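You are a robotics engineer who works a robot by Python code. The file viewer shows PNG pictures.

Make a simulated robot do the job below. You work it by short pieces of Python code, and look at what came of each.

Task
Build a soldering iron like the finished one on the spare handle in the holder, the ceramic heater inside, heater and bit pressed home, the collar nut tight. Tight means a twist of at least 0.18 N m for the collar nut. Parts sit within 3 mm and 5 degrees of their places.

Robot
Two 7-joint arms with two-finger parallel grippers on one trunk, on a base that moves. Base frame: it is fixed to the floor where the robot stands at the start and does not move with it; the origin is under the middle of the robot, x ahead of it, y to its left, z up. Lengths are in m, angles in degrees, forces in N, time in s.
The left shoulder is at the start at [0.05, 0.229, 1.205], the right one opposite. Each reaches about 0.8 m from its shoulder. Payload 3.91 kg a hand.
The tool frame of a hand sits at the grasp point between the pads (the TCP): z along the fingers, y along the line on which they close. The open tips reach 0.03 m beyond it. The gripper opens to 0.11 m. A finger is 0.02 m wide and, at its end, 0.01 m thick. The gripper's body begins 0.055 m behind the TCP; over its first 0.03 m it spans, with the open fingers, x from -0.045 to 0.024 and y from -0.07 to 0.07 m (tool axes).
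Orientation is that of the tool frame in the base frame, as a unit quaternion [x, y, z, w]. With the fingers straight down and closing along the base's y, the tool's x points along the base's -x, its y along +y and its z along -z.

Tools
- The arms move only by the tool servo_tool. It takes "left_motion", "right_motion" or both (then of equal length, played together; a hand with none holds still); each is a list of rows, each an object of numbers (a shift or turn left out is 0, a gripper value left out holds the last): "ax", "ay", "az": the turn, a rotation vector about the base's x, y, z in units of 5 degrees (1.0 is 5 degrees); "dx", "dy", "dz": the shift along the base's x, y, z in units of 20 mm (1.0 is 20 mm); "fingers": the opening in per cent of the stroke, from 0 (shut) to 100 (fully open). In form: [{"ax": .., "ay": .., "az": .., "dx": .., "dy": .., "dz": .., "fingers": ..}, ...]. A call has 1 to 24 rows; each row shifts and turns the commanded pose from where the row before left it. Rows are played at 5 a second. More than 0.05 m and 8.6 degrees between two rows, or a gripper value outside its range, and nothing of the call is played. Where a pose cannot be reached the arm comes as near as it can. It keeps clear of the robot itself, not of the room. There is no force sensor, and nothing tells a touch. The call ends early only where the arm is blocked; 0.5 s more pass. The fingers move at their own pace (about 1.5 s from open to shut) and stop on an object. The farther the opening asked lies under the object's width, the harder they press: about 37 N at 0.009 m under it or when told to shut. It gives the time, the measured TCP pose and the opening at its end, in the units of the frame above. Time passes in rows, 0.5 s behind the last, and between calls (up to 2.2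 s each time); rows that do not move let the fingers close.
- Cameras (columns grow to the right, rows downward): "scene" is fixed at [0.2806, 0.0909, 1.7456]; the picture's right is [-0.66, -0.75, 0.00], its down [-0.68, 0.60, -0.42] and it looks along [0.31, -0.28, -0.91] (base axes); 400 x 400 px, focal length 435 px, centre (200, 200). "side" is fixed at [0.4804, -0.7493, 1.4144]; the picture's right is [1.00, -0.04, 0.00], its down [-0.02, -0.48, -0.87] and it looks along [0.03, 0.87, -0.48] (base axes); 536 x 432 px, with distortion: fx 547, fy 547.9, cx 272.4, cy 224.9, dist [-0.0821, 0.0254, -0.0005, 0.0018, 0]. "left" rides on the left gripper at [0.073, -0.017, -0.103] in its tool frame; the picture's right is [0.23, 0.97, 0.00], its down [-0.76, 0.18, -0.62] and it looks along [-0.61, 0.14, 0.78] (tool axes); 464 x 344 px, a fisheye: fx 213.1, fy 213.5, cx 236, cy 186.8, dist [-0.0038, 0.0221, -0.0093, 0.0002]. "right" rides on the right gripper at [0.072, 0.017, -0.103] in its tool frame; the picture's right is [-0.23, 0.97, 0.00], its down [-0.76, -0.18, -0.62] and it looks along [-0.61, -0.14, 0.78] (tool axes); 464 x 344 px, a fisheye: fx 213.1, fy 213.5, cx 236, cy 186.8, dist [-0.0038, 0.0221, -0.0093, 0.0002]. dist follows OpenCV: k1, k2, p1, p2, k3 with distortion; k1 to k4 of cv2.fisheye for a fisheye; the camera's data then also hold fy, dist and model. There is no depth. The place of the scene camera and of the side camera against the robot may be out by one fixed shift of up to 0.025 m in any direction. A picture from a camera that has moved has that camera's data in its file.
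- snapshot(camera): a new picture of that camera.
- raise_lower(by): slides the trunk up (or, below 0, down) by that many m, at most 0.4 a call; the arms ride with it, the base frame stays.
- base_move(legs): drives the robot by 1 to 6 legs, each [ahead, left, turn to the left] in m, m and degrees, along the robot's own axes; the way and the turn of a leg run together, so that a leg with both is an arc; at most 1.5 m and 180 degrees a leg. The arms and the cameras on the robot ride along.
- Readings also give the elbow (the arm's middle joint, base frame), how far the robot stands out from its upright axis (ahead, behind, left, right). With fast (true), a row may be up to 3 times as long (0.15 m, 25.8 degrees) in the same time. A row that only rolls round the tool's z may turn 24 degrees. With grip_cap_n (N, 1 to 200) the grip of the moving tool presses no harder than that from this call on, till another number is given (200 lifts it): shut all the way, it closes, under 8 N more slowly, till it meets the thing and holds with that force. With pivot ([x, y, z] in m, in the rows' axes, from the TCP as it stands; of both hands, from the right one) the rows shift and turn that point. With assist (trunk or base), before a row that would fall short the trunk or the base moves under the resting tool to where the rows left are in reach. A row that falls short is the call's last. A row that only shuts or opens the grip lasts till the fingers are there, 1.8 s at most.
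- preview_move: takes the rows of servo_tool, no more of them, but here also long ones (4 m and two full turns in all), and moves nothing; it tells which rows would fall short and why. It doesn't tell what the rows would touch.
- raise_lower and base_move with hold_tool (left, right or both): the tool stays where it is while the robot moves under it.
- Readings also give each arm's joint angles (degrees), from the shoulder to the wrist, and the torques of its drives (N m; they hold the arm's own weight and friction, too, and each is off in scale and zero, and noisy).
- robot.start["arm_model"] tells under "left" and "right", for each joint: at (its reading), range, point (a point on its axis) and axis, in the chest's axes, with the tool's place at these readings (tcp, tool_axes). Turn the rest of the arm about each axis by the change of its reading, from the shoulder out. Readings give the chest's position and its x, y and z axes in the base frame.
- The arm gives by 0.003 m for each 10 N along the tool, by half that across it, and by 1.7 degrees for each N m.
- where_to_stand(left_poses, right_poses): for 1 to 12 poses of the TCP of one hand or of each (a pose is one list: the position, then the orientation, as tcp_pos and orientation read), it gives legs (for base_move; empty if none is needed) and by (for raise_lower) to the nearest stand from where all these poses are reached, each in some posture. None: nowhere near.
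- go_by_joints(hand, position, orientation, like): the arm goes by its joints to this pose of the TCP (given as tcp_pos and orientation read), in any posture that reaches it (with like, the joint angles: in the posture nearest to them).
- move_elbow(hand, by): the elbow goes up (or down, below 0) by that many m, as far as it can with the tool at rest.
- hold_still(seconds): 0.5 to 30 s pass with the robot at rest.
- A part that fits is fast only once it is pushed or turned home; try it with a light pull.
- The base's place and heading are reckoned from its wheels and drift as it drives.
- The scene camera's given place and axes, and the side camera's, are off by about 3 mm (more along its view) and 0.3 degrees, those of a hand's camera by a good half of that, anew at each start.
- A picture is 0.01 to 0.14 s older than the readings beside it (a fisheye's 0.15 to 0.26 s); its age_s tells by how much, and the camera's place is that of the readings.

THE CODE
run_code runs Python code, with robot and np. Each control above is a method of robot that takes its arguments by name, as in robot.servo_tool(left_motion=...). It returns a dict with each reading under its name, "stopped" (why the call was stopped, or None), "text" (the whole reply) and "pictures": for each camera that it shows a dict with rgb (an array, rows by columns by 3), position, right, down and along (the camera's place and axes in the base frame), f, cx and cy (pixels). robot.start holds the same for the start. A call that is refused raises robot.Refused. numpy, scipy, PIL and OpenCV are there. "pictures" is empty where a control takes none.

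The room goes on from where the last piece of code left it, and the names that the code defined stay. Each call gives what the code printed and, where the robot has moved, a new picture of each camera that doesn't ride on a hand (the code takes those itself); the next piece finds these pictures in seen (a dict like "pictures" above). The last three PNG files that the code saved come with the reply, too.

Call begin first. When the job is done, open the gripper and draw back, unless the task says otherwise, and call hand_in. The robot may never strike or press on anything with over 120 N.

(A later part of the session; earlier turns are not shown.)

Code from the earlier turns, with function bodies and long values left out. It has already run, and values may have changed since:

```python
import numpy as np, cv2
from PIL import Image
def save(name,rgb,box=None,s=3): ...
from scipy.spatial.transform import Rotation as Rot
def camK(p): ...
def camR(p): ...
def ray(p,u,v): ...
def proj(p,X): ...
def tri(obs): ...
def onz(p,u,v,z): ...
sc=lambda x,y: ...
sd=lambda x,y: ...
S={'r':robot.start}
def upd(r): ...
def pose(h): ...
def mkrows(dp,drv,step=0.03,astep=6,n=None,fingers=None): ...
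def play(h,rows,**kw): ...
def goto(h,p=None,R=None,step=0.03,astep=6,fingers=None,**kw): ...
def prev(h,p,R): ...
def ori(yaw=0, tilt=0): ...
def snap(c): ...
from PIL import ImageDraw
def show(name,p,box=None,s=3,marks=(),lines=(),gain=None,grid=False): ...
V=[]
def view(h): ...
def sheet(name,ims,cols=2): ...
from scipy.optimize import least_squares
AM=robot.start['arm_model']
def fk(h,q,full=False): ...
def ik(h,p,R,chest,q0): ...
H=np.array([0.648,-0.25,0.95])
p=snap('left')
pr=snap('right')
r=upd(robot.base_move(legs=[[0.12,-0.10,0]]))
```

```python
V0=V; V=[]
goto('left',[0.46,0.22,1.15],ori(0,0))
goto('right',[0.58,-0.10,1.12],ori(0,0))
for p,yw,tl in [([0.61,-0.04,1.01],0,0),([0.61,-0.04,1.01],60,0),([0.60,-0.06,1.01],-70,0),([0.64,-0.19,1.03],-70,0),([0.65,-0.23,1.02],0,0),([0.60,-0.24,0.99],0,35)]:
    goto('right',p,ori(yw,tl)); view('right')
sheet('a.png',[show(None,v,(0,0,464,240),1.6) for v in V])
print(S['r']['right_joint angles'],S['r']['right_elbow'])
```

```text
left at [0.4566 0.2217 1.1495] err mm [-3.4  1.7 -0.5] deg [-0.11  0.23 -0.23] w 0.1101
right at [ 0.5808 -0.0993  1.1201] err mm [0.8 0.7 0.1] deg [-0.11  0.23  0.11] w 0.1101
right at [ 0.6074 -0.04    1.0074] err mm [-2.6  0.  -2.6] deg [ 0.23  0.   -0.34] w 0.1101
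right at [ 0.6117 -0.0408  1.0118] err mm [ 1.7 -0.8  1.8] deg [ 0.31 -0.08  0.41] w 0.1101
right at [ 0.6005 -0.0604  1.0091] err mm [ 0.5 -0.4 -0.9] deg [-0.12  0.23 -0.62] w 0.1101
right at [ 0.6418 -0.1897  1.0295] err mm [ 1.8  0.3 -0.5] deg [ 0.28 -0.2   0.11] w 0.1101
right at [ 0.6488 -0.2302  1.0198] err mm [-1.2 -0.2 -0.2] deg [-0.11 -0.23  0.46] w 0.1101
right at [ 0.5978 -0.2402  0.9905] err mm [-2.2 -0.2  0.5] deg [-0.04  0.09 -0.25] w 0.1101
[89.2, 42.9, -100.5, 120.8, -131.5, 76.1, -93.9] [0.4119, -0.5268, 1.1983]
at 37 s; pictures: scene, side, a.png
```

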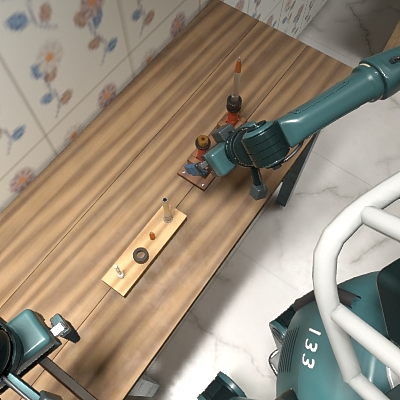

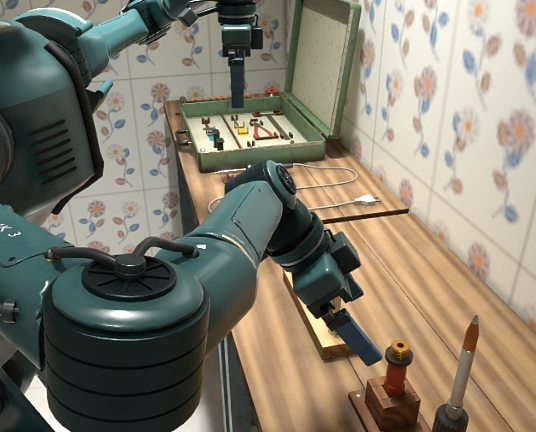

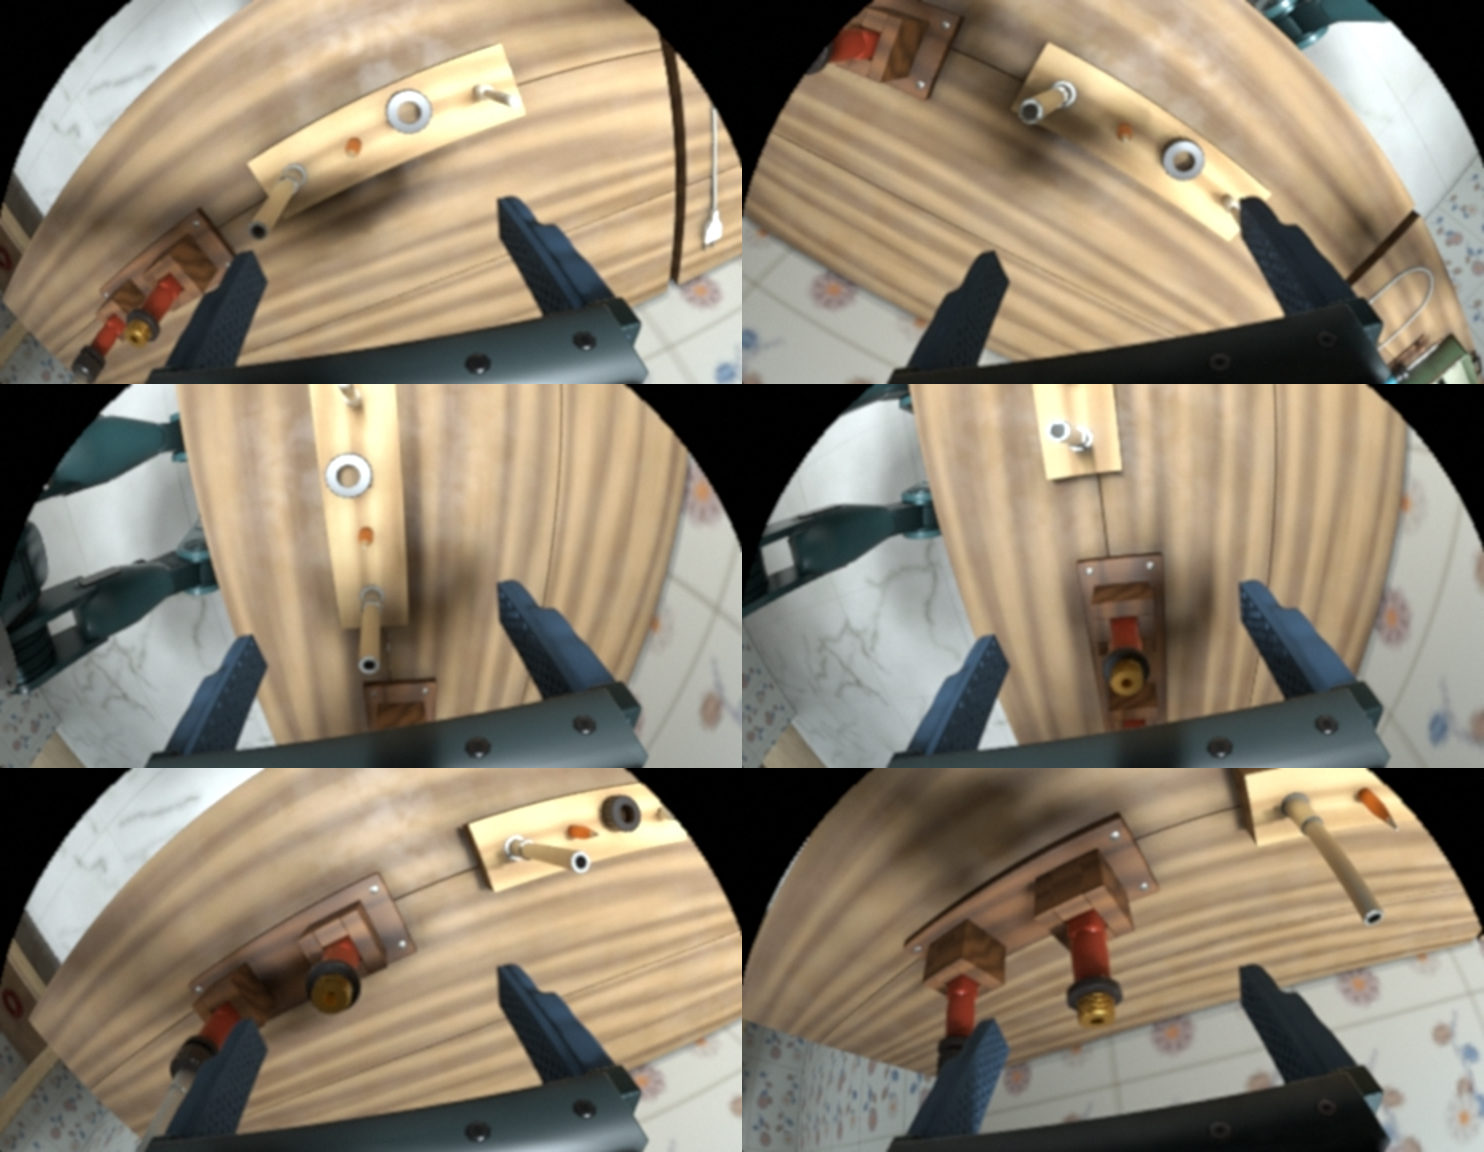

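```python
def t2p(k,x,y): return ((x-742*(k%2))/1.6-.5,(y-384*(k//2))/1.6-.5)
RAW={'ST':{0:(258,231),1:(1031,111),2:(369,664),3:(1058,430),4:(581,862),5:(1373,916)},
'SA':{0:(196,223),1:(946,25),3:(1089,571),4:(374,888),5:(1115,834)},
'SB':{1:(921,82),3:(1150,565),4:(402,944),5:(1145,886),2:(427,688)},
'SC':{0:(107,295),4:(201,988),5:(919,948)},
'HH':{0:(135,334),3:(1128,683),4:(331,997),5:(1096,1019)},
'T1':{0:(248,163),1:(1048,42),2:(343,628),3:(1047,479),4:(470,824)},
'T2':{1:(1013,108),2:(408,626),3:(1122,470),4:(493,891),5:(1257,842)},
'T3':{0:(502,43),1:(1270,195)},'T4':{0:(525,114),1:(1229,241)}}
def blob(p,u,v,sign,rad=3.0,it=5):
    g=p['rgb'].astype(float).mean(2)*sign
    for _ in range(it):
        xs=np.arange(-rad,rad+.01,.25); X,Y=np.meshgrid(xs,xs); m=X**2+Y**2<=rad**2
        I=cv2.remap(g.astype(np.float32),(X+u).astype(np.float32),(Y+v).astype(np.float32),cv2.INTER_CUBIC)
        th=I[m].max()-0.5*(I[m].max()-np.percentile(I[m],20)); w=np.clip(I-th,0,None)*m
        u+=(w*X).sum()/w.sum(); v+=(w*Y).sum()/w.sum()
    return u,v
OBS=[]
for n,d in RAW.items():
    for k,xy in d.items():
        u,v=t2p(k,*xy)
        if n in('ST','HH'): u,v=blob(V[k],u,v,-1,4.0 if n=='ST' else 4.5)
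        elif n[0]=='S': u,v=blob(V[k],u,v,1,3)
        OBS.append([n,V[k],u,v])
def crops(name,obs,r=12,s=6,cols=10):
    ims=[]
    for i,(n,p,u,v) in enumerate(obs):
        M=np.array([[s,0,-(u-r)*s],[0,s,-(v-r)*s]],float)
        im=Image.fromarray(cv2.warpAffine(p['rgb'],M,(2*r*s,2*r*s),flags=cv2.INTER_CUBIC)); d=ImageDraw.Draw(im)
        c=r*s; d.line([c-5,c,c+5,c],fill=(0,255,0)); d.line([c,c-5,c,c+5],fill=(0,255,0)); d.text((2,2),f'{i} {n}',fill=(255,255,0)); ims.append(im)
    sheet(name,ims,cols)
crops('a.png',OBS)
for n in RAW: print(n,*tri([(p,u,v) for m,p,u,v in OBS if m==n]))
```

```text
ST [ 0.6009 -0.1077  0.9455] [0.0009, 0.0035, 0.0015, 0.0019, 0.0009, 0.0003]
SA [ 0.6202 -0.2262  0.8294] [0.003, 0.0053, 0.0019, 0.0016, 0.0006]
SB [ 0.673  -0.2131  0.8319] [0.0057, 0.0022, 0.0013, 0.0015, 0.0053]
SC [ 0.6619 -0.4216  0.831 ] [0.0016, 0.0012, 0.0007]
HH [ 0.6549 -0.2594  0.9489] [0.001, 0.0019, 0.0015, 0.0009]
T1 [ 0.5785 -0.1427  0.8439] [0.0011, 0.0056, 0.0028, 0.0024, 0.0014]
T2 [ 0.6363 -0.1305  0.843 ] [0.003, 0.0027, 0.0031, 0.0019, 0.0015]
T3 [0.5282 0.0784 0.8278] [0.0005, 0.0005]
T4 [0.5867 0.0837 0.8438] [0.0011, 0.0011]
at 37 s; pictures: a.png
```

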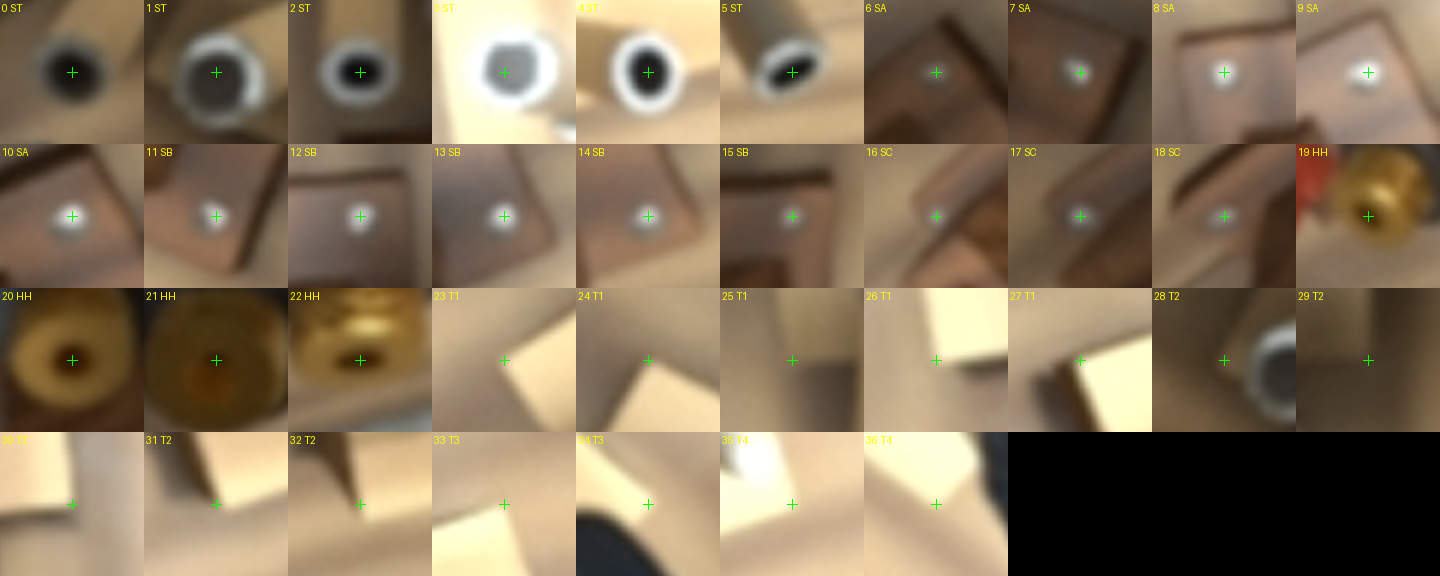

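```python
for i,(dx,dy) in {1:(2,9),3:(8,-3),19:(-1,-4),21:(-5,17),22:(-2,0),24:(0,1),27:(-3,2),28:(-2,7),29:(1,0),30:(0,7),31:(7,7),32:(3,15),33:(2,2),34:(7,-2),35:(3,2),36:(0,1),26:(2,4)}.items():
    OBS[i][2]+=dx/6; OBS[i][3]+=dy/6
for v in V+V0:
    print(v['cam'],v['R'].inv().apply(v['position']-v['tcp']), v['age_s'])
a=V[-1]; upd(robot.hold_still(seconds=1)); b=view('right')
print(a['position'],b['position'])
sh=cv2.phaseCorrelate(a['rgb'][20:120,100:400].mean(2),b['rgb'][20:120,100:400].mean(2)); print(sh)
def corr(p,x):
    # x: translation (camera axes, m), rotation (camera axes, rad)
    q=dict(p); Rc=camR(p); q['position']=np.array(p['position'])+Rc.T@x[:3]
    Rn=Rot.from_rotvec(x[3:6]).as_matrix()@Rc; q['right'],q['down'],q['along']=Rn; return q
def BA(OBS,cams=('right',),sig=0.4,pt=0.002,pr=0.2,verbose=True):
    names=sorted({o[0] for o in OBS}); X0=np.array([tri([(p,u,v) for m,p,u,v in OBS if m==n])[0] for n in names])
    nc=len(cams)
    def f(x):
        X=x[6*nc:].reshape(-1,3); res=[]
        for n,p,u,v in OBS:
            c=cams.index(p['cam']); res+=list((proj(corr(p,x[6*c:6*c+6]),X[names.index(n)])-[u,v])/sig)
        for c in range(nc): res+=list(x[6*c:6*c+3]/pt)+list(np.degrees(x[6*c+3:6*c+6])/pr)
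        return np.array(res)
    s=least_squares(f,np.r_[np.zeros(6*nc),X0.ravel()],x_scale=0.001,loss='soft_l1')
    res=s.fun[:2*len(OBS)].reshape(-1,2)*sig
    if verbose:
        for c in range(nc): print(cams[c],s.x[6*c:6*c+3]*1000,np.degrees(s.x[6*c+3:6*c+6]))
        print('rms',np.sqrt((res**2).mean()))
    return {c:s.x[6*i:6*i+6] for i,c in enumerate(cams)},dict(zip(names,s.x[6*nc:].reshape(-1,3))),res
C,X,res=BA(OBS); print(X)
for k,v in enumerate(V[:6]): print(k,[(o[0],tuple(r.round(1))) for o,r in zip(OBS,res) if o[1] is v].__repr__().replace('np.float64',''))
```

```text
right [ 0.0722  0.0159 -0.1041] 0.196
right [ 0.0712  0.0193 -0.1026] 0.19
right [ 0.0717  0.0164 -0.1038] 0.177
right [ 0.0723  0.0184 -0.103 ] 0.173
right [ 0.073   0.0169 -0.1029] 0.199
right [ 0.0711  0.0164 -0.1033] 0.194
left [ 0.0735 -0.0164 -0.1037] 0.162
left [ 0.0732 -0.0174 -0.1022] 0.186
left [ 0.0736 -0.0164 -0.1029] 0.18
left [ 0.0729 -0.0176 -0.1025] 0.175
left [ 0.0738 -0.0162 -0.1026] 0.162
left [ 0.0729 -0.0172 -0.1028] 0.173
[ 0.4804 -0.2233  1.0345] [ 0.4801 -0.223   1.0336]
((-0.09999661555772832, -0.5706953539944024), 0.9927852703709086)
right [2.3474 0.644  1.3621] [0.0575 0.0966 0.1804]
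rms 1.121705175222738
{'HH': array([ 0.6574, -0.2586,  0.95  ]), 'SA': array([ 0.6213, -0.2254,  0.8302]), 'SB': array([ 0.6749, -0.213 ,  0.8318]), 'SC': array([ 0.6646, -0.4206,  0.8318]), 'ST': array([ 0.6028, -0.1069,  0.9456]), 'T1': array([ 0.5801, -0.1427,  0.8424]), 'T2': array([ 0.6372, -0.1304,  0.8471]), 'T3': array([0.5295, 0.0753, 0.84  ]), 'T4': array([0.587 , 0.0817, 0.8531])}
0 [('ST', ((-0.1), (1.0))), ('SA', ((0.5), (1.1))), ('SC', ((0.2), (0.8))), ('HH', ((0.3), (1.7))), ('T1', ((0.1), (0.2))), ('T3', ((-0.2), (-1.3))), ('T4', ((-0.2), (-0.8)))]
1 [('ST', ((0.6), (-1.8))), ('SA', ((1.5), (-3.0))), ('SB', ((0.2), (-3.6))), ('T1', ((2.7), (-1.2))), ('T2', ((-0.7), (-3.1))), ('T3', ((-0.5), (1.9))), ('T4', ((-0.3), (2.2)))]
2 [('ST', ((1.1), (-0.4))), ('SB', ((3.3), (-0.5))), ('T1', ((1.4), (0.1))), ('T2', ((1.1), (-0.5)))]
3 [('ST', ((-1.5), (0.1))), ('SA', ((-0.3), (0.1))), ('SB', ((-0.7), (0.2))), ('HH', ((-1.2), (-0.3))), ('T1', ((-0.4), (-0.1))), ('T2', ((-2.1), (-0.6)))]
4 [('ST', ((0.3), (1.4))), ('SA', ((0.2), (0.6))), ('SB', ((-0.1), (1.0))), ('SC', ((-0.0), (-0.3))), ('HH', ((-0.2), (0.2))), ('T1', ((-0.1), (0.6))), ('T2', ((0.0), (0.1)))]
5 [('ST', ((-0.2), (-0.1))), ('SA', ((-0.2), (0.1))), ('SB', ((0.3), (0.1))), ('SC', ((-0.1), (-0.0))), ('HH', ((0.0), (-0.1))), ('T2', ((-0.1), (0.1)))]
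at 38 s; pictures: scene, side
```

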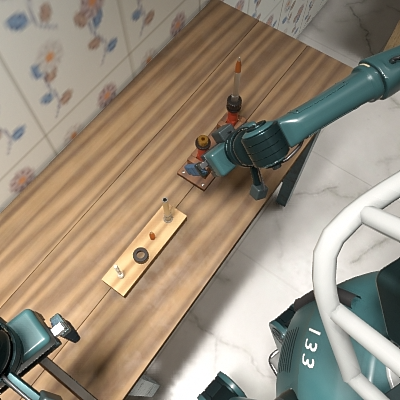

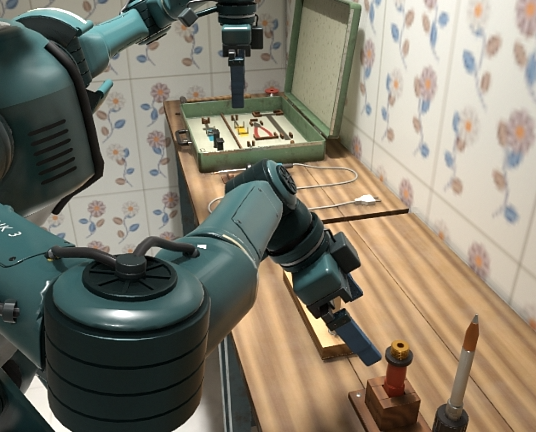

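```python
V1=V; V=[]
def hold(t=1.0): return upd(robot.hold_still(seconds=t))
def view(h,wait=1.0,store=True):
    if wait: hold(wait)
    p=dict(snap(h)); p['tcp'],p['R']=pose(h); p['cam']=h
    if store: V.append(p)
    return p
view('right')
goto('right',[0.65,-0.23,1.02],ori(0,0))
for i in range(5):
    r=hold(0.5); print(r['time_s'],r['right_tcp_pos'],r['right_orientation'],r['chest position'])
view('right',0)
for p,yw,tl in [([0.64,-0.20,1.02],-70,0),([0.60,-0.06,1.01],-70,0),([0.61,-0.04,1.01],0,0),([0.61,-0.04,1.01],60,0),([0.56,0.0,0.99],10,30)]:
    goto('right',p,ori(yw,tl)); view('right')
for v in V: print(v['R'].inv().apply(v['position']-v['tcp']))
sheet('a.png',[show(None,v,(0,0,464,240),1.6) for v in V])
```

```text
right at [ 0.6512 -0.229   1.022 ] err mm [1.2 1.  2. ] deg [ 0.23  0.11 -0.11] w 0.1101
41.6 [0.6514, -0.2289, 1.0215] [0.001, 1.0, 0.0, 0.001] [0.1204, -0.1011, 1.2043]
42.1 [0.651, -0.2296, 1.0201] [0.001, 1.0, 0.0, 0.001] [0.1204, -0.101, 1.2043]
42.6 [0.651, -0.2297, 1.0202] [0.001, 1.0, 0.0, 0.001] [0.1204, -0.101, 1.2043]
43.1 [0.651, -0.2297, 1.0202] [0.001, 1.0, 0.0, 0.001] [0.1204, -0.101, 1.2043]
43.6 [0.651, -0.2297, 1.0202] [0.001, 1.0, 0.0, 0.001] [0.1204, -0.101, 1.2043]
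right at [ 0.6404 -0.1995  1.0205] err mm [0.4 0.5 0.5] deg [ 0.19 -0.13  0.04] w 0.1101
right at [ 0.5989 -0.0611  1.0086] err mm [-1.1 -1.1 -1.4] deg [-0.23 -0.12 -0.05] w 0.1101
right at [ 0.6117 -0.0392  1.0112] err mm [1.7 0.8 1.2] deg [0.   0.23 0.23] w 0.1101
right at [ 0.6089 -0.0392  1.0091] err mm [-1.1  0.8 -0.9] deg [0.04 0.16 0.16] w 0.1101
right at [ 0.5618 -0.0003  0.9906] err mm [ 1.8 -0.3  0.6] deg [-0.14 -0.26 -0.54] w 0.1101
[ 0.0719  0.0168 -0.1026]
[ 0.0721  0.0171 -0.1041]
[ 0.0721  0.0175 -0.103 ]
[ 0.0741  0.0171 -0.1034]
[ 0.0717  0.0155 -0.1039]
[ 0.073   0.016  -0.1027]
[ 0.0744  0.0164 -0.103 ]
at 60 s; pictures: scene, side, a.png
```

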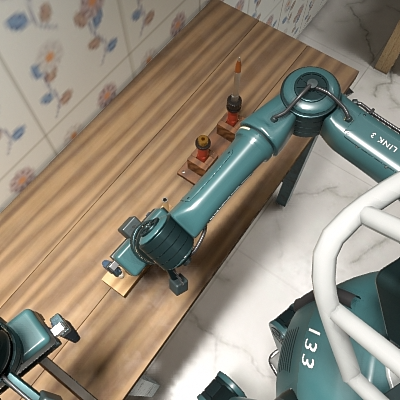

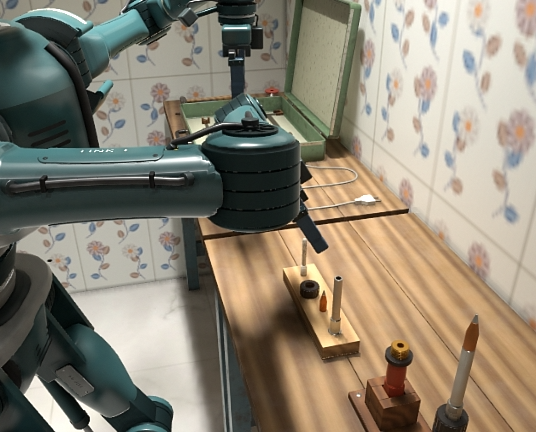

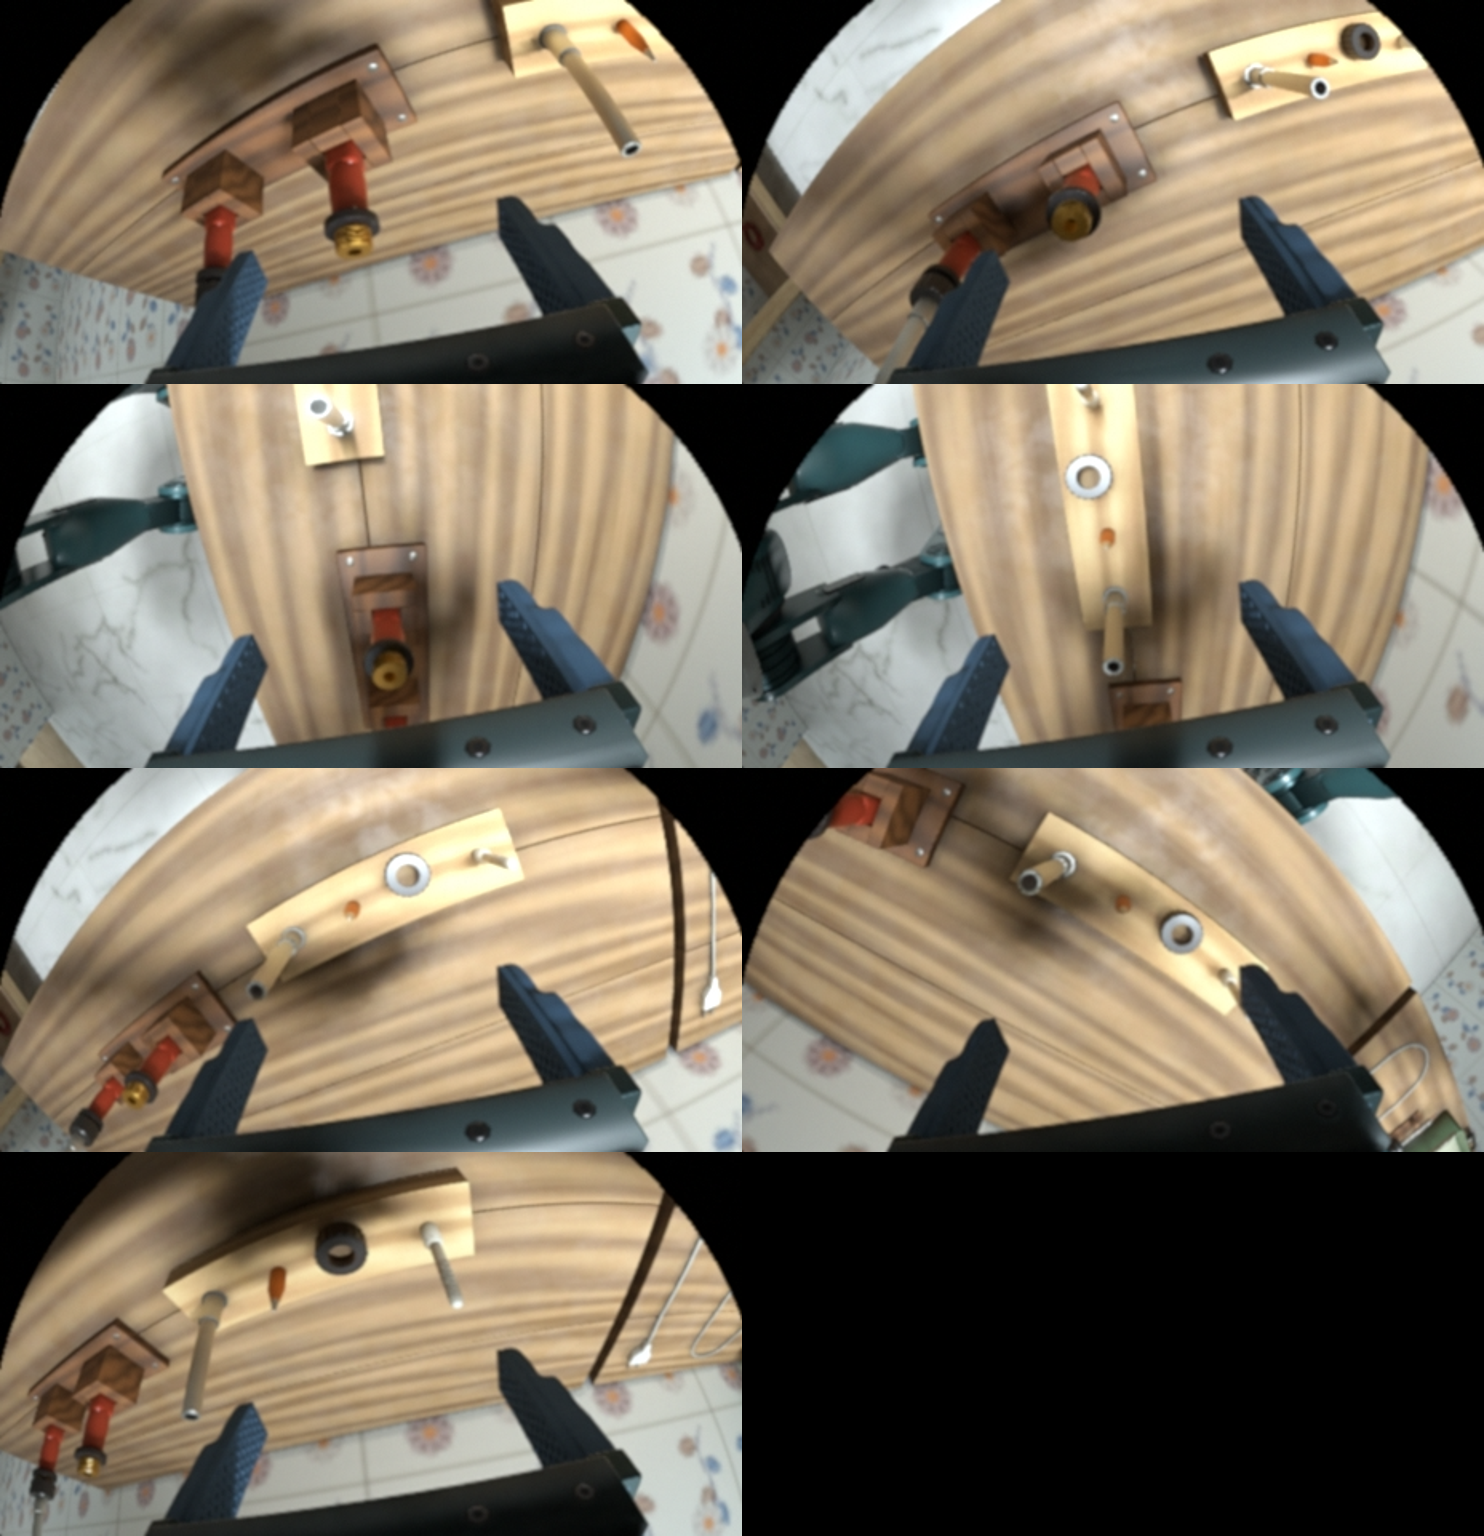

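```python
RAW={'ST':{0:(630,148),1:(1321,88),2:(318,407),3:(1113,666),4:(256,991),5:(1030,882),6:(192,1414)},
'SA':{0:(373,66),1:(1116,117),2:(349,561),4:(194,986),5:(947,792)},
'SB':{0:(403,118),1:(1143,173),2:(413,555),3:(1172,688),5:(921,852)},
'SC':{0:(175,179),1:(940,218),4:(105,1057)},
'HH':{0:(353,250),1:(1071,225),2:(390,677),4:(133,1097)},
'T1':{1:(1210,51),2:(305,465),3:(1087,631),4:(246,926),5:(1048,812),6:(164,1290)},
'T2':{0:(514,75),1:(1233,120),2:(385,456),3:(1151,626),5:(1011,880)},
'T3':{4:(500,808),6:(471,1182)},'T4':{4:(523,879),5:(1227,1015),6:(474,1255)},
'NT':{3:(1089,477),4:(407,874),5:(1182,932)},'HT':{4:(510,865),6:(458,1303)},'BT':{0:(654,59),1:(1337,62),6:(275,1309)}}
OBS=[]
for n,d in RAW.items():
    for k,xy in d.items():
        u,v=t2p(k,*xy)
        if n in('ST',): u,v=blob(V[k],u,v,-1,3.5)
        elif n[0]=='S': u,v=blob(V[k],u,v,1,3)
        OBS.append([n,V[k],u,v])
crops('a.png',OBS)
```

```text
at 60 s; pictures: a.png
```

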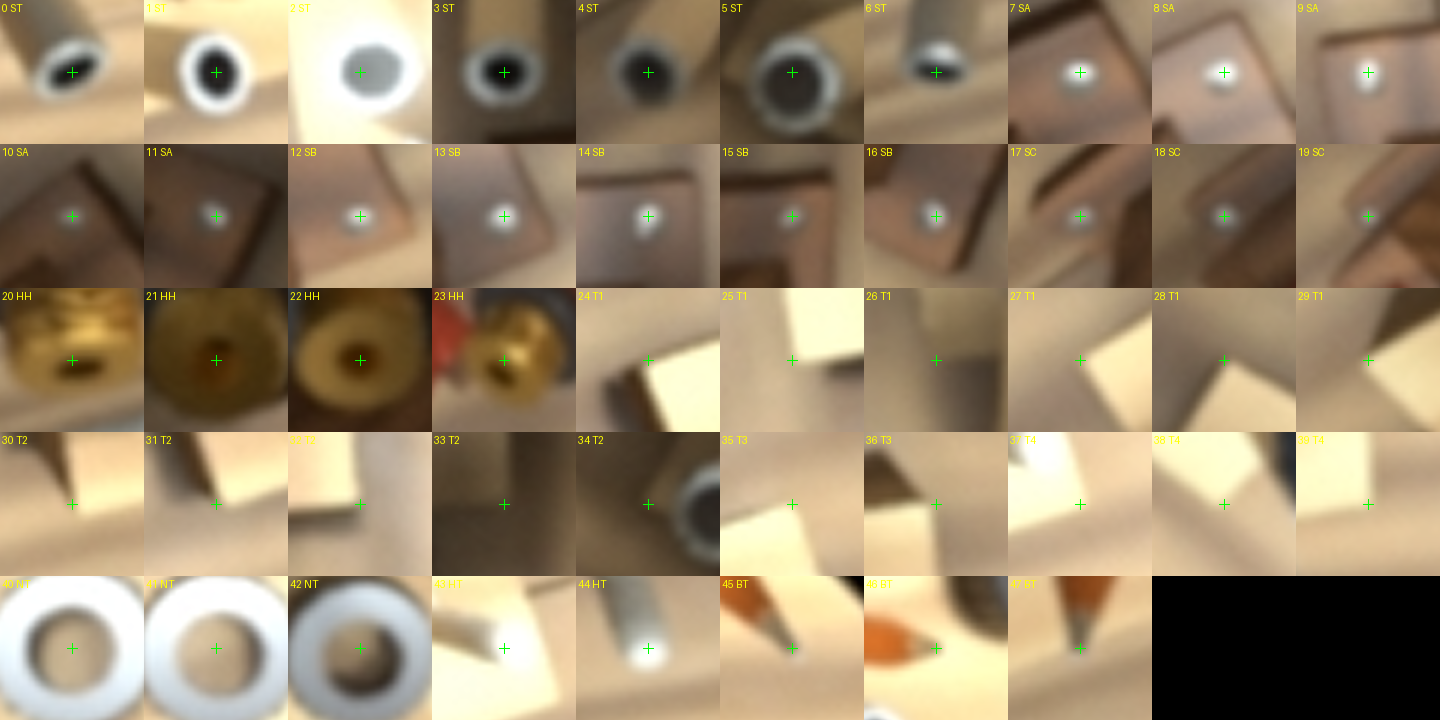

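```python
def adj(OBS,d,s=6):
    for i,(dx,dy) in d.items(): OBS[i][2]+=dx/s; OBS[i][3]+=dy/s
adj(OBS,{2:(12,-2),5:(3,12),6:(1,-8),20:(8,8),21:(-2,4),22:(-3,0),23:(-4,14),24:(-3,3),25:(4,2),26:(-4,-1),27:(2,0),28:(4,1),29:(0,2),30:(4,10),31:(7,3),32:(-2,4),33:(6,0),34:(0,2),35:(3,0),36:(-3,-1),37:(5,2),38:(0,1),39:(3,1),40:(-1,2),41:(4,6),42:(2,8),43:(6,0),44:(0,3),45:(3,3),46:(3,0),47:(-1,3)})
C,X,res=BA(OBS); print(X)
def showres(OBS,res,V):
    for k,v in enumerate(V): 
        l=[f'{o[0]}({r[0]:.1f},{r[1]:.1f})' for o,r in zip(OBS,res) if o[1] is v]
        if l: print(k,' '.join(l))
showres(OBS,res,V)
```

```text
right [1.6849 0.7567 3.314 ] [-0.0272 -0.2504  0.0736]
rms 0.5049446079644652
{'BT': array([ 0.5918, -0.0522,  0.8833]), 'HH': array([ 0.6587, -0.2579,  0.9483]), 'HT': array([0.57  , 0.0495, 0.9177]), 'NT': array([ 0.5733, -0.0075,  0.8614]), 'SA': array([ 0.6218, -0.2241,  0.8288]), 'SB': array([ 0.6761, -0.2116,  0.8286]), 'SC': array([ 0.6653, -0.4194,  0.8295]), 'ST': array([ 0.6039, -0.106 ,  0.9442]), 'T1': array([ 0.5813, -0.1413,  0.8454]), 'T2': array([ 0.6399, -0.1284,  0.8433]), 'T3': array([0.5336, 0.0729, 0.8443]), 'T4': array([0.59  , 0.084 , 0.8474])}
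0 ST(0.2,-0.0) SA(0.2,0.0) SB(0.2,-0.2) SC(-0.2,0.3) HH(0.0,0.5) T2(0.1,0.1) BT(0.1,0.4)
1 ST(-0.7,-0.1) SA(-0.2,0.1) SB(-0.0,0.2) SC(0.3,0.1) HH(-0.1,-0.3) T1(-0.1,0.6) T2(-0.3,0.0) BT(-0.1,0.1)
2 ST(-0.0,-0.0) SA(-0.7,0.7) SB(-0.8,0.3) HH(0.2,0.0) T1(-0.4,-0.0) T2(-0.5,-0.8)
3 ST(1.1,0.2) SB(0.4,-0.1) T1(0.4,0.8) T2(0.6,-0.4) NT(0.3,0.6)
4 ST(0.8,-1.3) SA(0.8,-0.8) SC(0.1,-0.7) HH(0.3,-0.6) T1(0.5,-0.9) T3(-0.0,0.0) T4(-0.0,-1.7) NT(0.2,-1.5) HT(1.0,-0.1)
5 ST(-0.0,0.1) SA(-0.2,0.3) SB(-0.1,0.1) T1(0.1,0.4) T2(-0.6,-0.4) T4(-0.4,0.5) NT(-0.0,0.1)
6 ST(-0.3,0.5) T1(-1.5,-0.1) T3(0.0,0.0) T4(-0.1,0.0) HT(-0.6,-0.0) BT(-0.1,-0.4)
at 60 s; pictures: none, as the robot has not moved
```

```python
from scipy.sparse import lil_matrix
MOUNT={'right':None,'left':None}
def mount(h,Vs):
    Vs=[v for v in Vs if v['cam']==h]
    t=np.mean([v['R'].inv().apply(v['position']-v['tcp']) for v in Vs],0)
    Rm=Rot.from_matrix([v['R'].inv().as_matrix()@camR(v).T for v in Vs]); return t,Rm.mean(),np.degrees((Rm*Rm.mean().inv()).as_rotvec()).std(0)
print(mount('right',V+V1),mount('left',V0))
for h,Vs in(('right',V+V1),('left',V0)): MOUNT[h]=mount(h,Vs)[:2]
def avgview(p):
    # mean of the two noisy pose sources
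    t,Rm=MOUNT[p['cam']]; q=dict(p)
    Rt2=Rot.from_matrix(camR(p).T)*Rm.inv(); Rt=Rot.concatenate([Rt2,p['R']]).mean()
    tcp=0.5*(p['tcp']+p['position']-Rt2.apply(t))
    q['position']=tcp+Rt.apply(t); q['right'],q['down'],q['along']=(Rt*Rm).as_matrix().T; q['tcp'],q['R']=tcp,Rt
    return q
def BA2(OBS,cams=('right',),sig=0.35,pt=0.002,pr=0.2,vt=0.0006,vr=0.1,extra=None):
    names=sorted({o[0] for o in OBS}); X0=np.array([tri([(p,u,v) for m,p,u,v in OBS if m==n])[0] for n in names])
    vs=[]
    for o in OBS:
        if not any(o[1] is v for v in vs): vs.append(o[1])
    av=[avgview(v) if v['cam'] in MOUNT else v for v in vs]
    idx=[[i for i,o in enumerate(OBS) if o[1] is v] for v in vs]
    uv=np.array([o[2:4] for o in OBS]); ni=np.array([names.index(o[0]) for o in OBS]); nc=len(cams); nv=len(vs)
    def views(x):
        return [corr(av[k],x[6*cams.index(av[k]['cam']):][:6]+x[6*nc+6*k:][:6]) for k in range(nv)]
    def f(x):
        X=x[6*nc+6*nv:].reshape(-1,3); res=np.zeros((len(OBS),2))
        for k,q in enumerate(views(x)): res[idx[k]]=proj(q,X[ni[idx[k]]])-uv[idx[k]]
        o=[res.ravel()/sig]
        for c in range(nc):
            hand=cams[c] in MOUNT
            o+=[x[6*c:6*c+3]/(pt if hand else 0.02),np.degrees(x[6*c+3:6*c+6])/(pr if hand else 0.4)]
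        for k in range(nv):
            y=x[6*nc+6*k:][:6]; o+=[y[:3]/vt,np.degrees(y[3:])/vr]
        if extra: o.append(extra(dict(zip(names,X))))
        return np.concatenate(o)
    s=least_squares(f,np.r_[np.zeros(6*nc+6*nv),X0.ravel()],x_scale=0.001,loss='soft_l1',f_scale=1.5)
    res=s.fun[:2*len(OBS)].reshape(-1,2)*sig
    cov=np.sqrt(np.diag(np.linalg.inv(s.jac.T@s.jac)))
    for c in range(nc): print(cams[c],s.x[6*c:6*c+3]*1000,np.degrees(s.x[6*c+3:6*c+6]),'+-',cov[6*c:6*c+3]*1000)
    print('rms',np.sqrt((res**2).mean()))
    Xd=dict(zip(names,s.x[6*nc+6*nv:].reshape(-1,3)))
    for n,c in zip(names,cov[6*nc+6*nv:].reshape(-1,3)): print(n,Xd[n],'+-',(c*1000).round(1))
    for v,q in zip(vs,views(s.x)): v['fit']=q
    return {c:s.x[6*i:6*i+6] for i,c in enumerate(cams)},Xd,res
flat=lambda X:np.array([X['T1'][2]-X['T2'][2],X['T1'][2]-X['T3'][2],X['T1'][2]-X['T4'][2],X['SA'][2]-X['SB'][2],X['SA'][2]-X['SC'][2]])/0.0005
C,X,res=BA2(OBS,extra=flat)
def circ(c,r,z=None,n=40):
    a=np.linspace(0,2*np.pi,n); return np.stack([c[0]+r*np.cos(a),c[1]+r*np.sin(a),np.full(n,c[2] if z is None else z)],1)
show('a.png',V[6]['fit'],(95,10,310,175),6,grid=True)
show('b.png',V[0]['fit'],(90,20,270,190),6,grid=True,lines=[circ(X['HH'],0.012),circ(X['HH'],0.004)],gain=0.8)
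```

```text
(array([ 0.0723,  0.0169, -0.1032]), Rotation.from_matrix(array([[-0.2277, -0.7615, -0.6068],
                            [ 0.9737, -0.1782, -0.1418],
                            [-0.0001, -0.6231,  0.7821]])), array([0.0826, 0.0923, 0.0721])) (array([ 0.0733, -0.0169, -0.1028]), Rotation.from_matrix(array([[ 0.2268, -0.7621, -0.6064],
                            [ 0.9739,  0.1777,  0.141 ],
                            [ 0.0003, -0.6226,  0.7826]])), array([0.0535, 0.0909, 0.0636]))
right [2.4407 0.804  1.6653] [0.1267 0.0383 0.0853] +- [0.5564 0.9234 0.9623]
rms 0.23553523120382333
BT [ 0.5913 -0.0528  0.8846] +- [0.6 0.6 1.3]
HH [ 0.6575 -0.2578  0.95  ] +- [0.7 0.7 1.2]
HT [0.5684 0.0494 0.92  ] +- [0.7 0.8 1.3]
NT [ 0.5735 -0.0073  0.8621] +- [0.6 0.6 2. ]
SA [ 0.6207 -0.2243  0.831 ] +- [0.6 0.6 1.4]
SB [ 0.6752 -0.2121  0.831 ] +- [0.7 0.7 1.4]
SC [ 0.6642 -0.4203  0.831 ] +- [1.1 1.5 1.4]
ST [ 0.6033 -0.1061  0.9456] +- [0.5 0.5 1.1]
T1 [ 0.5805 -0.1416  0.8462] +- [0.5 0.5 1.2]
T2 [ 0.639  -0.1291  0.8459] +- [0.6 0.6 1.3]
T3 [0.5325 0.0728 0.8462] +- [0.8 0.9 1.3]
T4 [0.5908 0.085  0.8463] +- [0.8 0.9 1.3]
at 60 s; pictures: a.png, b.png
```

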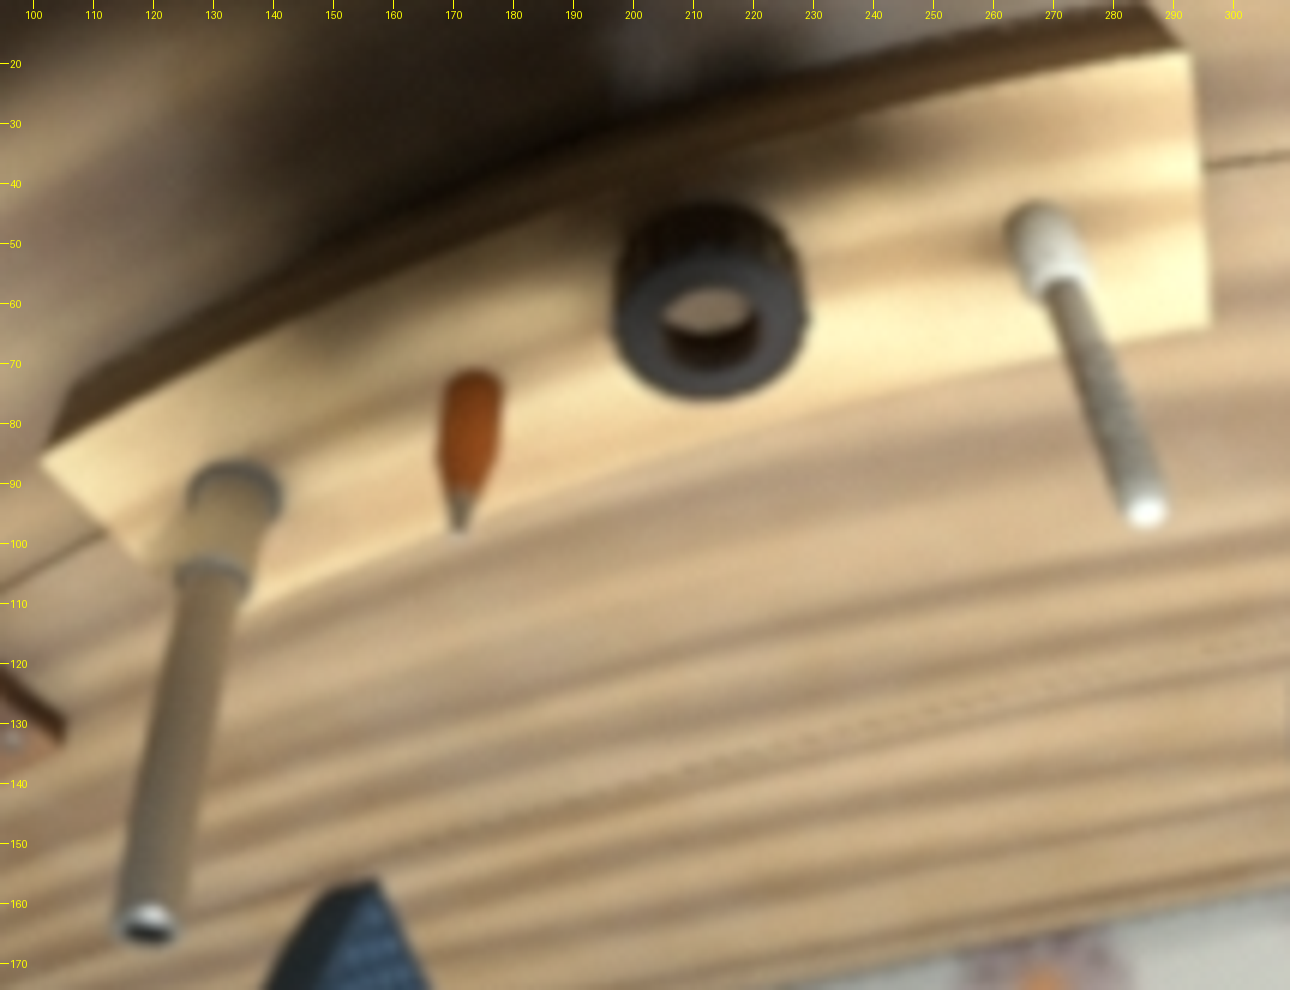

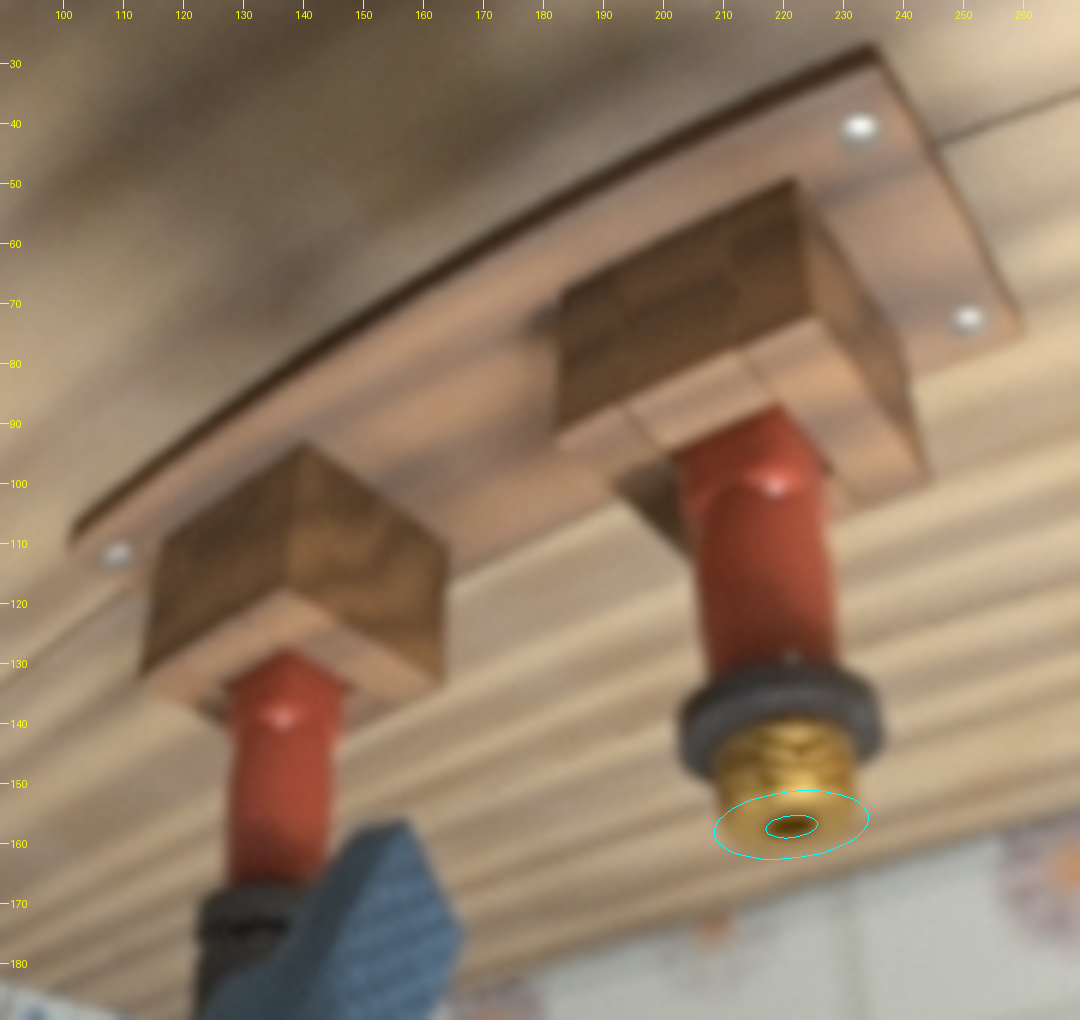

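```python
CMD={}; LOG={'left':[],'right':[]}
def sync(h):
    CMD[h]=pose(h); LOG[h]=[]
def mv(h,p=None,R=None,d=None,step=0.03,astep=6,fingers=None,n=None,wait=1.0,quiet=False,**kw):
    p0,R0=CMD[h]
    p=(p0 if p is None else np.array(p,float))+(0 if d is None else np.array(d,float)); R=R0 if R is None else R
    r=play(h,mkrows(p-p0,(R*R0.inv()).as_rotvec(),step,astep,n=n,fingers=fingers),**kw)
    CMD[h]=(p,R)
    if r.get('stopped') or 'short' in r['text']: print(r['text'][:400])
    if wait: r=hold(wait)
    return report(h,quiet)
def report(h,quiet=False):
    p,R=CMD[h]; p1,R1=pose(h); e=(p1-p)*1000; a=np.degrees((R1*R.inv()).as_rotvec()); LOG[h].append(np.r_[e,a])
    if not quiet: print(h,'cmd',p,'read-cmd mm',e.round(1),'deg',a.round(2),'w',S['r'][h+'_gripper_width'],'tq',S['r'][h+'_joint torques'])
    return e
def rebias(h,k=8):
    b=np.mean(LOG[h][-k:],0); p,R=CMD[h]; CMD[h]=(p+b[:3]/1000,Rot.from_rotvec(np.radians(b[3:]))*R); print('bias',b.round(2),'std',np.std(LOG[h][-k:],0).round(2)); LOG[h]=[]
def grip(h,f,**kw):
    r=upd(robot.servo_tool(**{h+'_motion':[{'fingers':float(f)}]},**kw)); r=hold(1.0); print('width',r[h+'_gripper_width']); return r
sync('right')
mv('right',[0.5684,0.0494,0.98],ori(0,0))
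grip('right',0); F0=view('right',0,False)
for d in ([0.003,0,0],[-0.003,0,0],[0,0.003,0],[0,-0.003,0],[0,0,0.003],[0,0,-0.003]):
    mv('right',d=d); v=view('right',0,False); t,Rm=MOUNT['right']
    print('   cam-based',((v['position']-(Rot.from_matrix(camR(v).T)*Rm.inv()).apply(t)-CMD['right'][0])*1000).round(1))
rebias('right')
def toolcam(h):
    t,Rm=MOUNT[h]; base=dict(robot.start['pictures'][h]); base['position']=t; base['right'],base['down'],base['along']=Rm.as_matrix().T
    return corr(base,C[h])
tc=toolcam('right'); tc['rgb']=F0['rgb']
show('a.png',tc,(150,60,300,230),6,grid=True,gain=0.6,lines=[[[0.01,-0.01,0.03],[0.01,0.01,0.03]],[[0.01,0,0.03],[0.01,0,-0.03]]])
```

```text
right cmd [0.5684 0.0494 0.98  ] read-cmd mm [-2.4 -1.   0.7] deg [-0.11  0.    0.46] w 0.1101 tq [15.72, 0.11, 3.66, -0.07, 0.09, -0.24, 0.05]
width 0.0
right cmd [0.5714 0.0494 0.98  ] read-cmd mm [-1.8  0.2 -1.4] deg [-0.11  0.11  0.23] w 0.0 tq [16.0, 0.18, 3.75, -0.15, 0.06, -0.24, 0.05]
   cam-based [ 0.1 -1.8 -0.5]
right cmd [0.5684 0.0494 0.98  ] read-cmd mm [-0.7 -0.5  0.6] deg [-0.11  0.11  0.23] w 0.0 tq [15.74, -0.21, 3.72, -0.19, 0.06, -0.24, 0.05]
   cam-based [ 0.8 -1.3  0.9]
right cmd [0.5684 0.0524 0.98  ] read-cmd mm [-1.2 -1.4  0.2] deg [-0.11  0.11  0.23] w 0.0 tq [15.76, 0.25, 3.69, -0.19, 0.1, -0.25, 0.05]
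   cam-based [-1.9 -1.6  1.6]
right cmd [0.5684 0.0494 0.98  ] read-cmd mm [ 1.  -1.1  0. ] deg [-0.11  0.11  0.23] w 0.0 tq [15.77, -0.23, 3.64, -0.19, 0.05, -0.23, 0.03]
   cam-based [ 0.1 -0.9 -0.1]
right cmd [0.5684 0.0494 0.983 ] read-cmd mm [-1.3 -1.8 -0.2] deg [-0.11  0.11  0.23] w 0.0 tq [15.6, 0.02, 3.65, -0.17, 0.08, -0.23, 0.05]
   cam-based [-0.8 -1.3 -0.4]
right cmd [0.5684 0.0494 0.98  ] read-cmd mm [-0.5  0.   0. ] deg [-0.11  0.11  0.23] w 0.0 tq [15.85, -0.16, 3.81, -0.25, 0.05, -0.25, 0.06]
   cam-based [-0.7 -0.3  0.3]
bias [-0.99 -0.8  -0.01 -0.11  0.1   0.26] std [1.   0.68 0.64 0.   0.04 0.08]
at 75 s; pictures: scene, side, a.png
```

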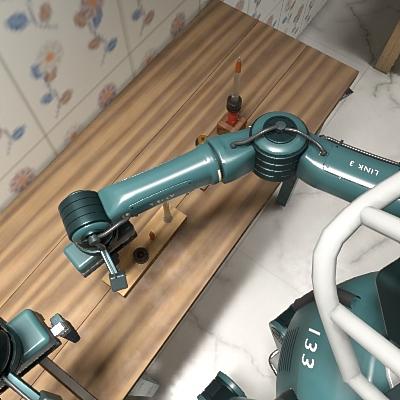

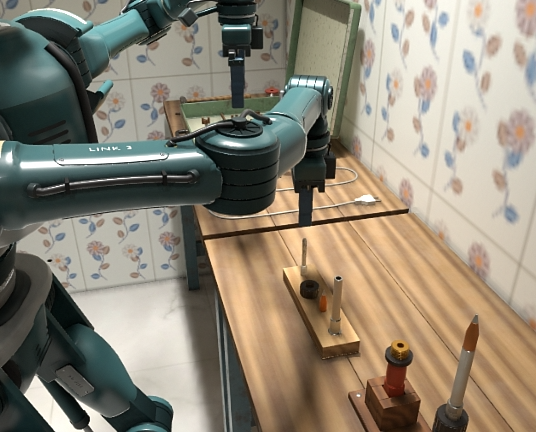

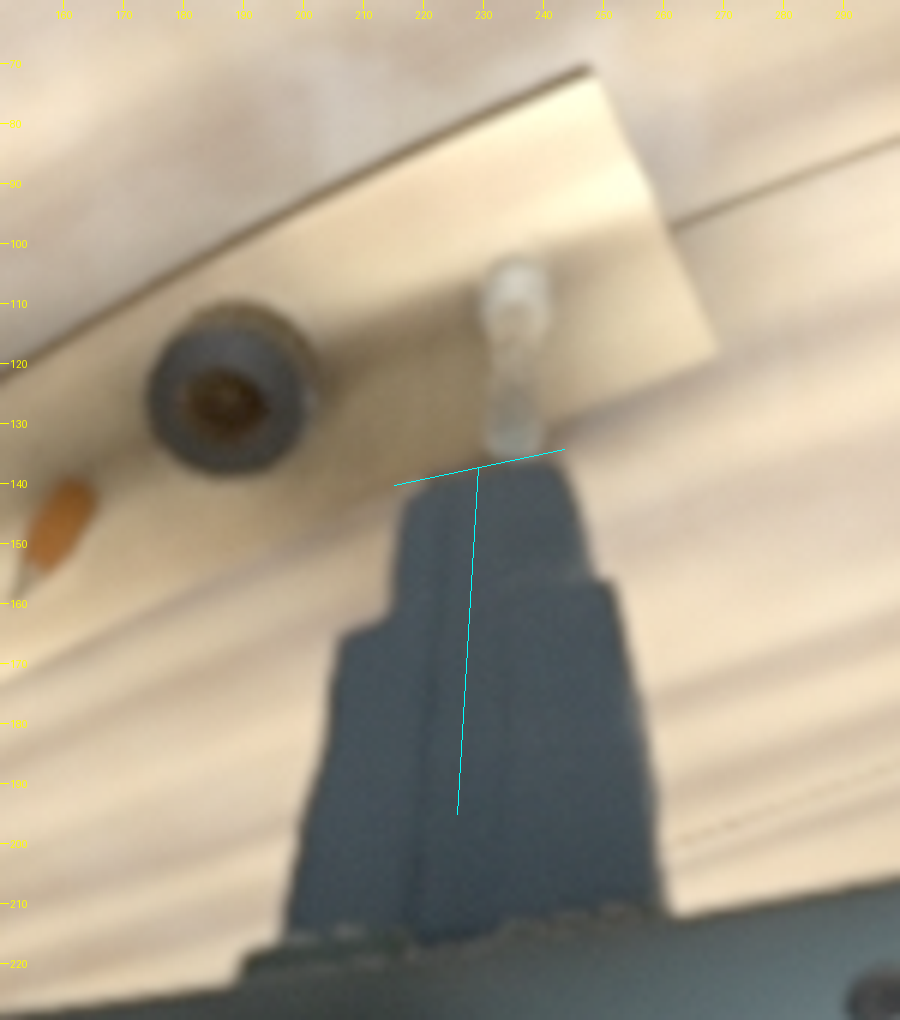

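```python
def cmdcam(h,rgb=None):
    tc=toolcam(h); p,R=CMD[h]; q=dict(tc)
    q['position']=p+R.apply(tc['position']); q['right'],q['down'],q['along']=R.apply(camR(tc)); q['rgb']=rgb if rgb is not None else snap(h)['rgb']; q['cam']=h; q['tcp'],q['R']=p,R
    return q
def cyl(c,segs):
    return [circ(c,r,z) for r,z in segs]
def around(p,X,w,h=None):
    u,v=proj(p,X); h=h or w; return (int(u-w),int(v-h),int(u+w),int(v+h))
grip('right',30)
HT=X['HT'].copy()
mv('right',[HT[0],HT[1],0.96],ori(0,0))
q=cmdcam('right')
show('a.png',q,around(q,HT-[0,0,.02],50,60),8,grid=True,lines=cyl(HT,[(0.003,0.92),(0.0055,0.864),(0.0055,0.846)]))
```

```text
width 0.033
right cmd [0.5684 0.0494 0.96  ] read-cmd mm [ 0.2 -1.   1.3] deg [-0.11  0.11  0.23] w 0.033 tq [15.83, -0.13, 3.74, -0.16, 0.08, -0.24, 0.03]
at 78 s; pictures: scene, side, a.png
```

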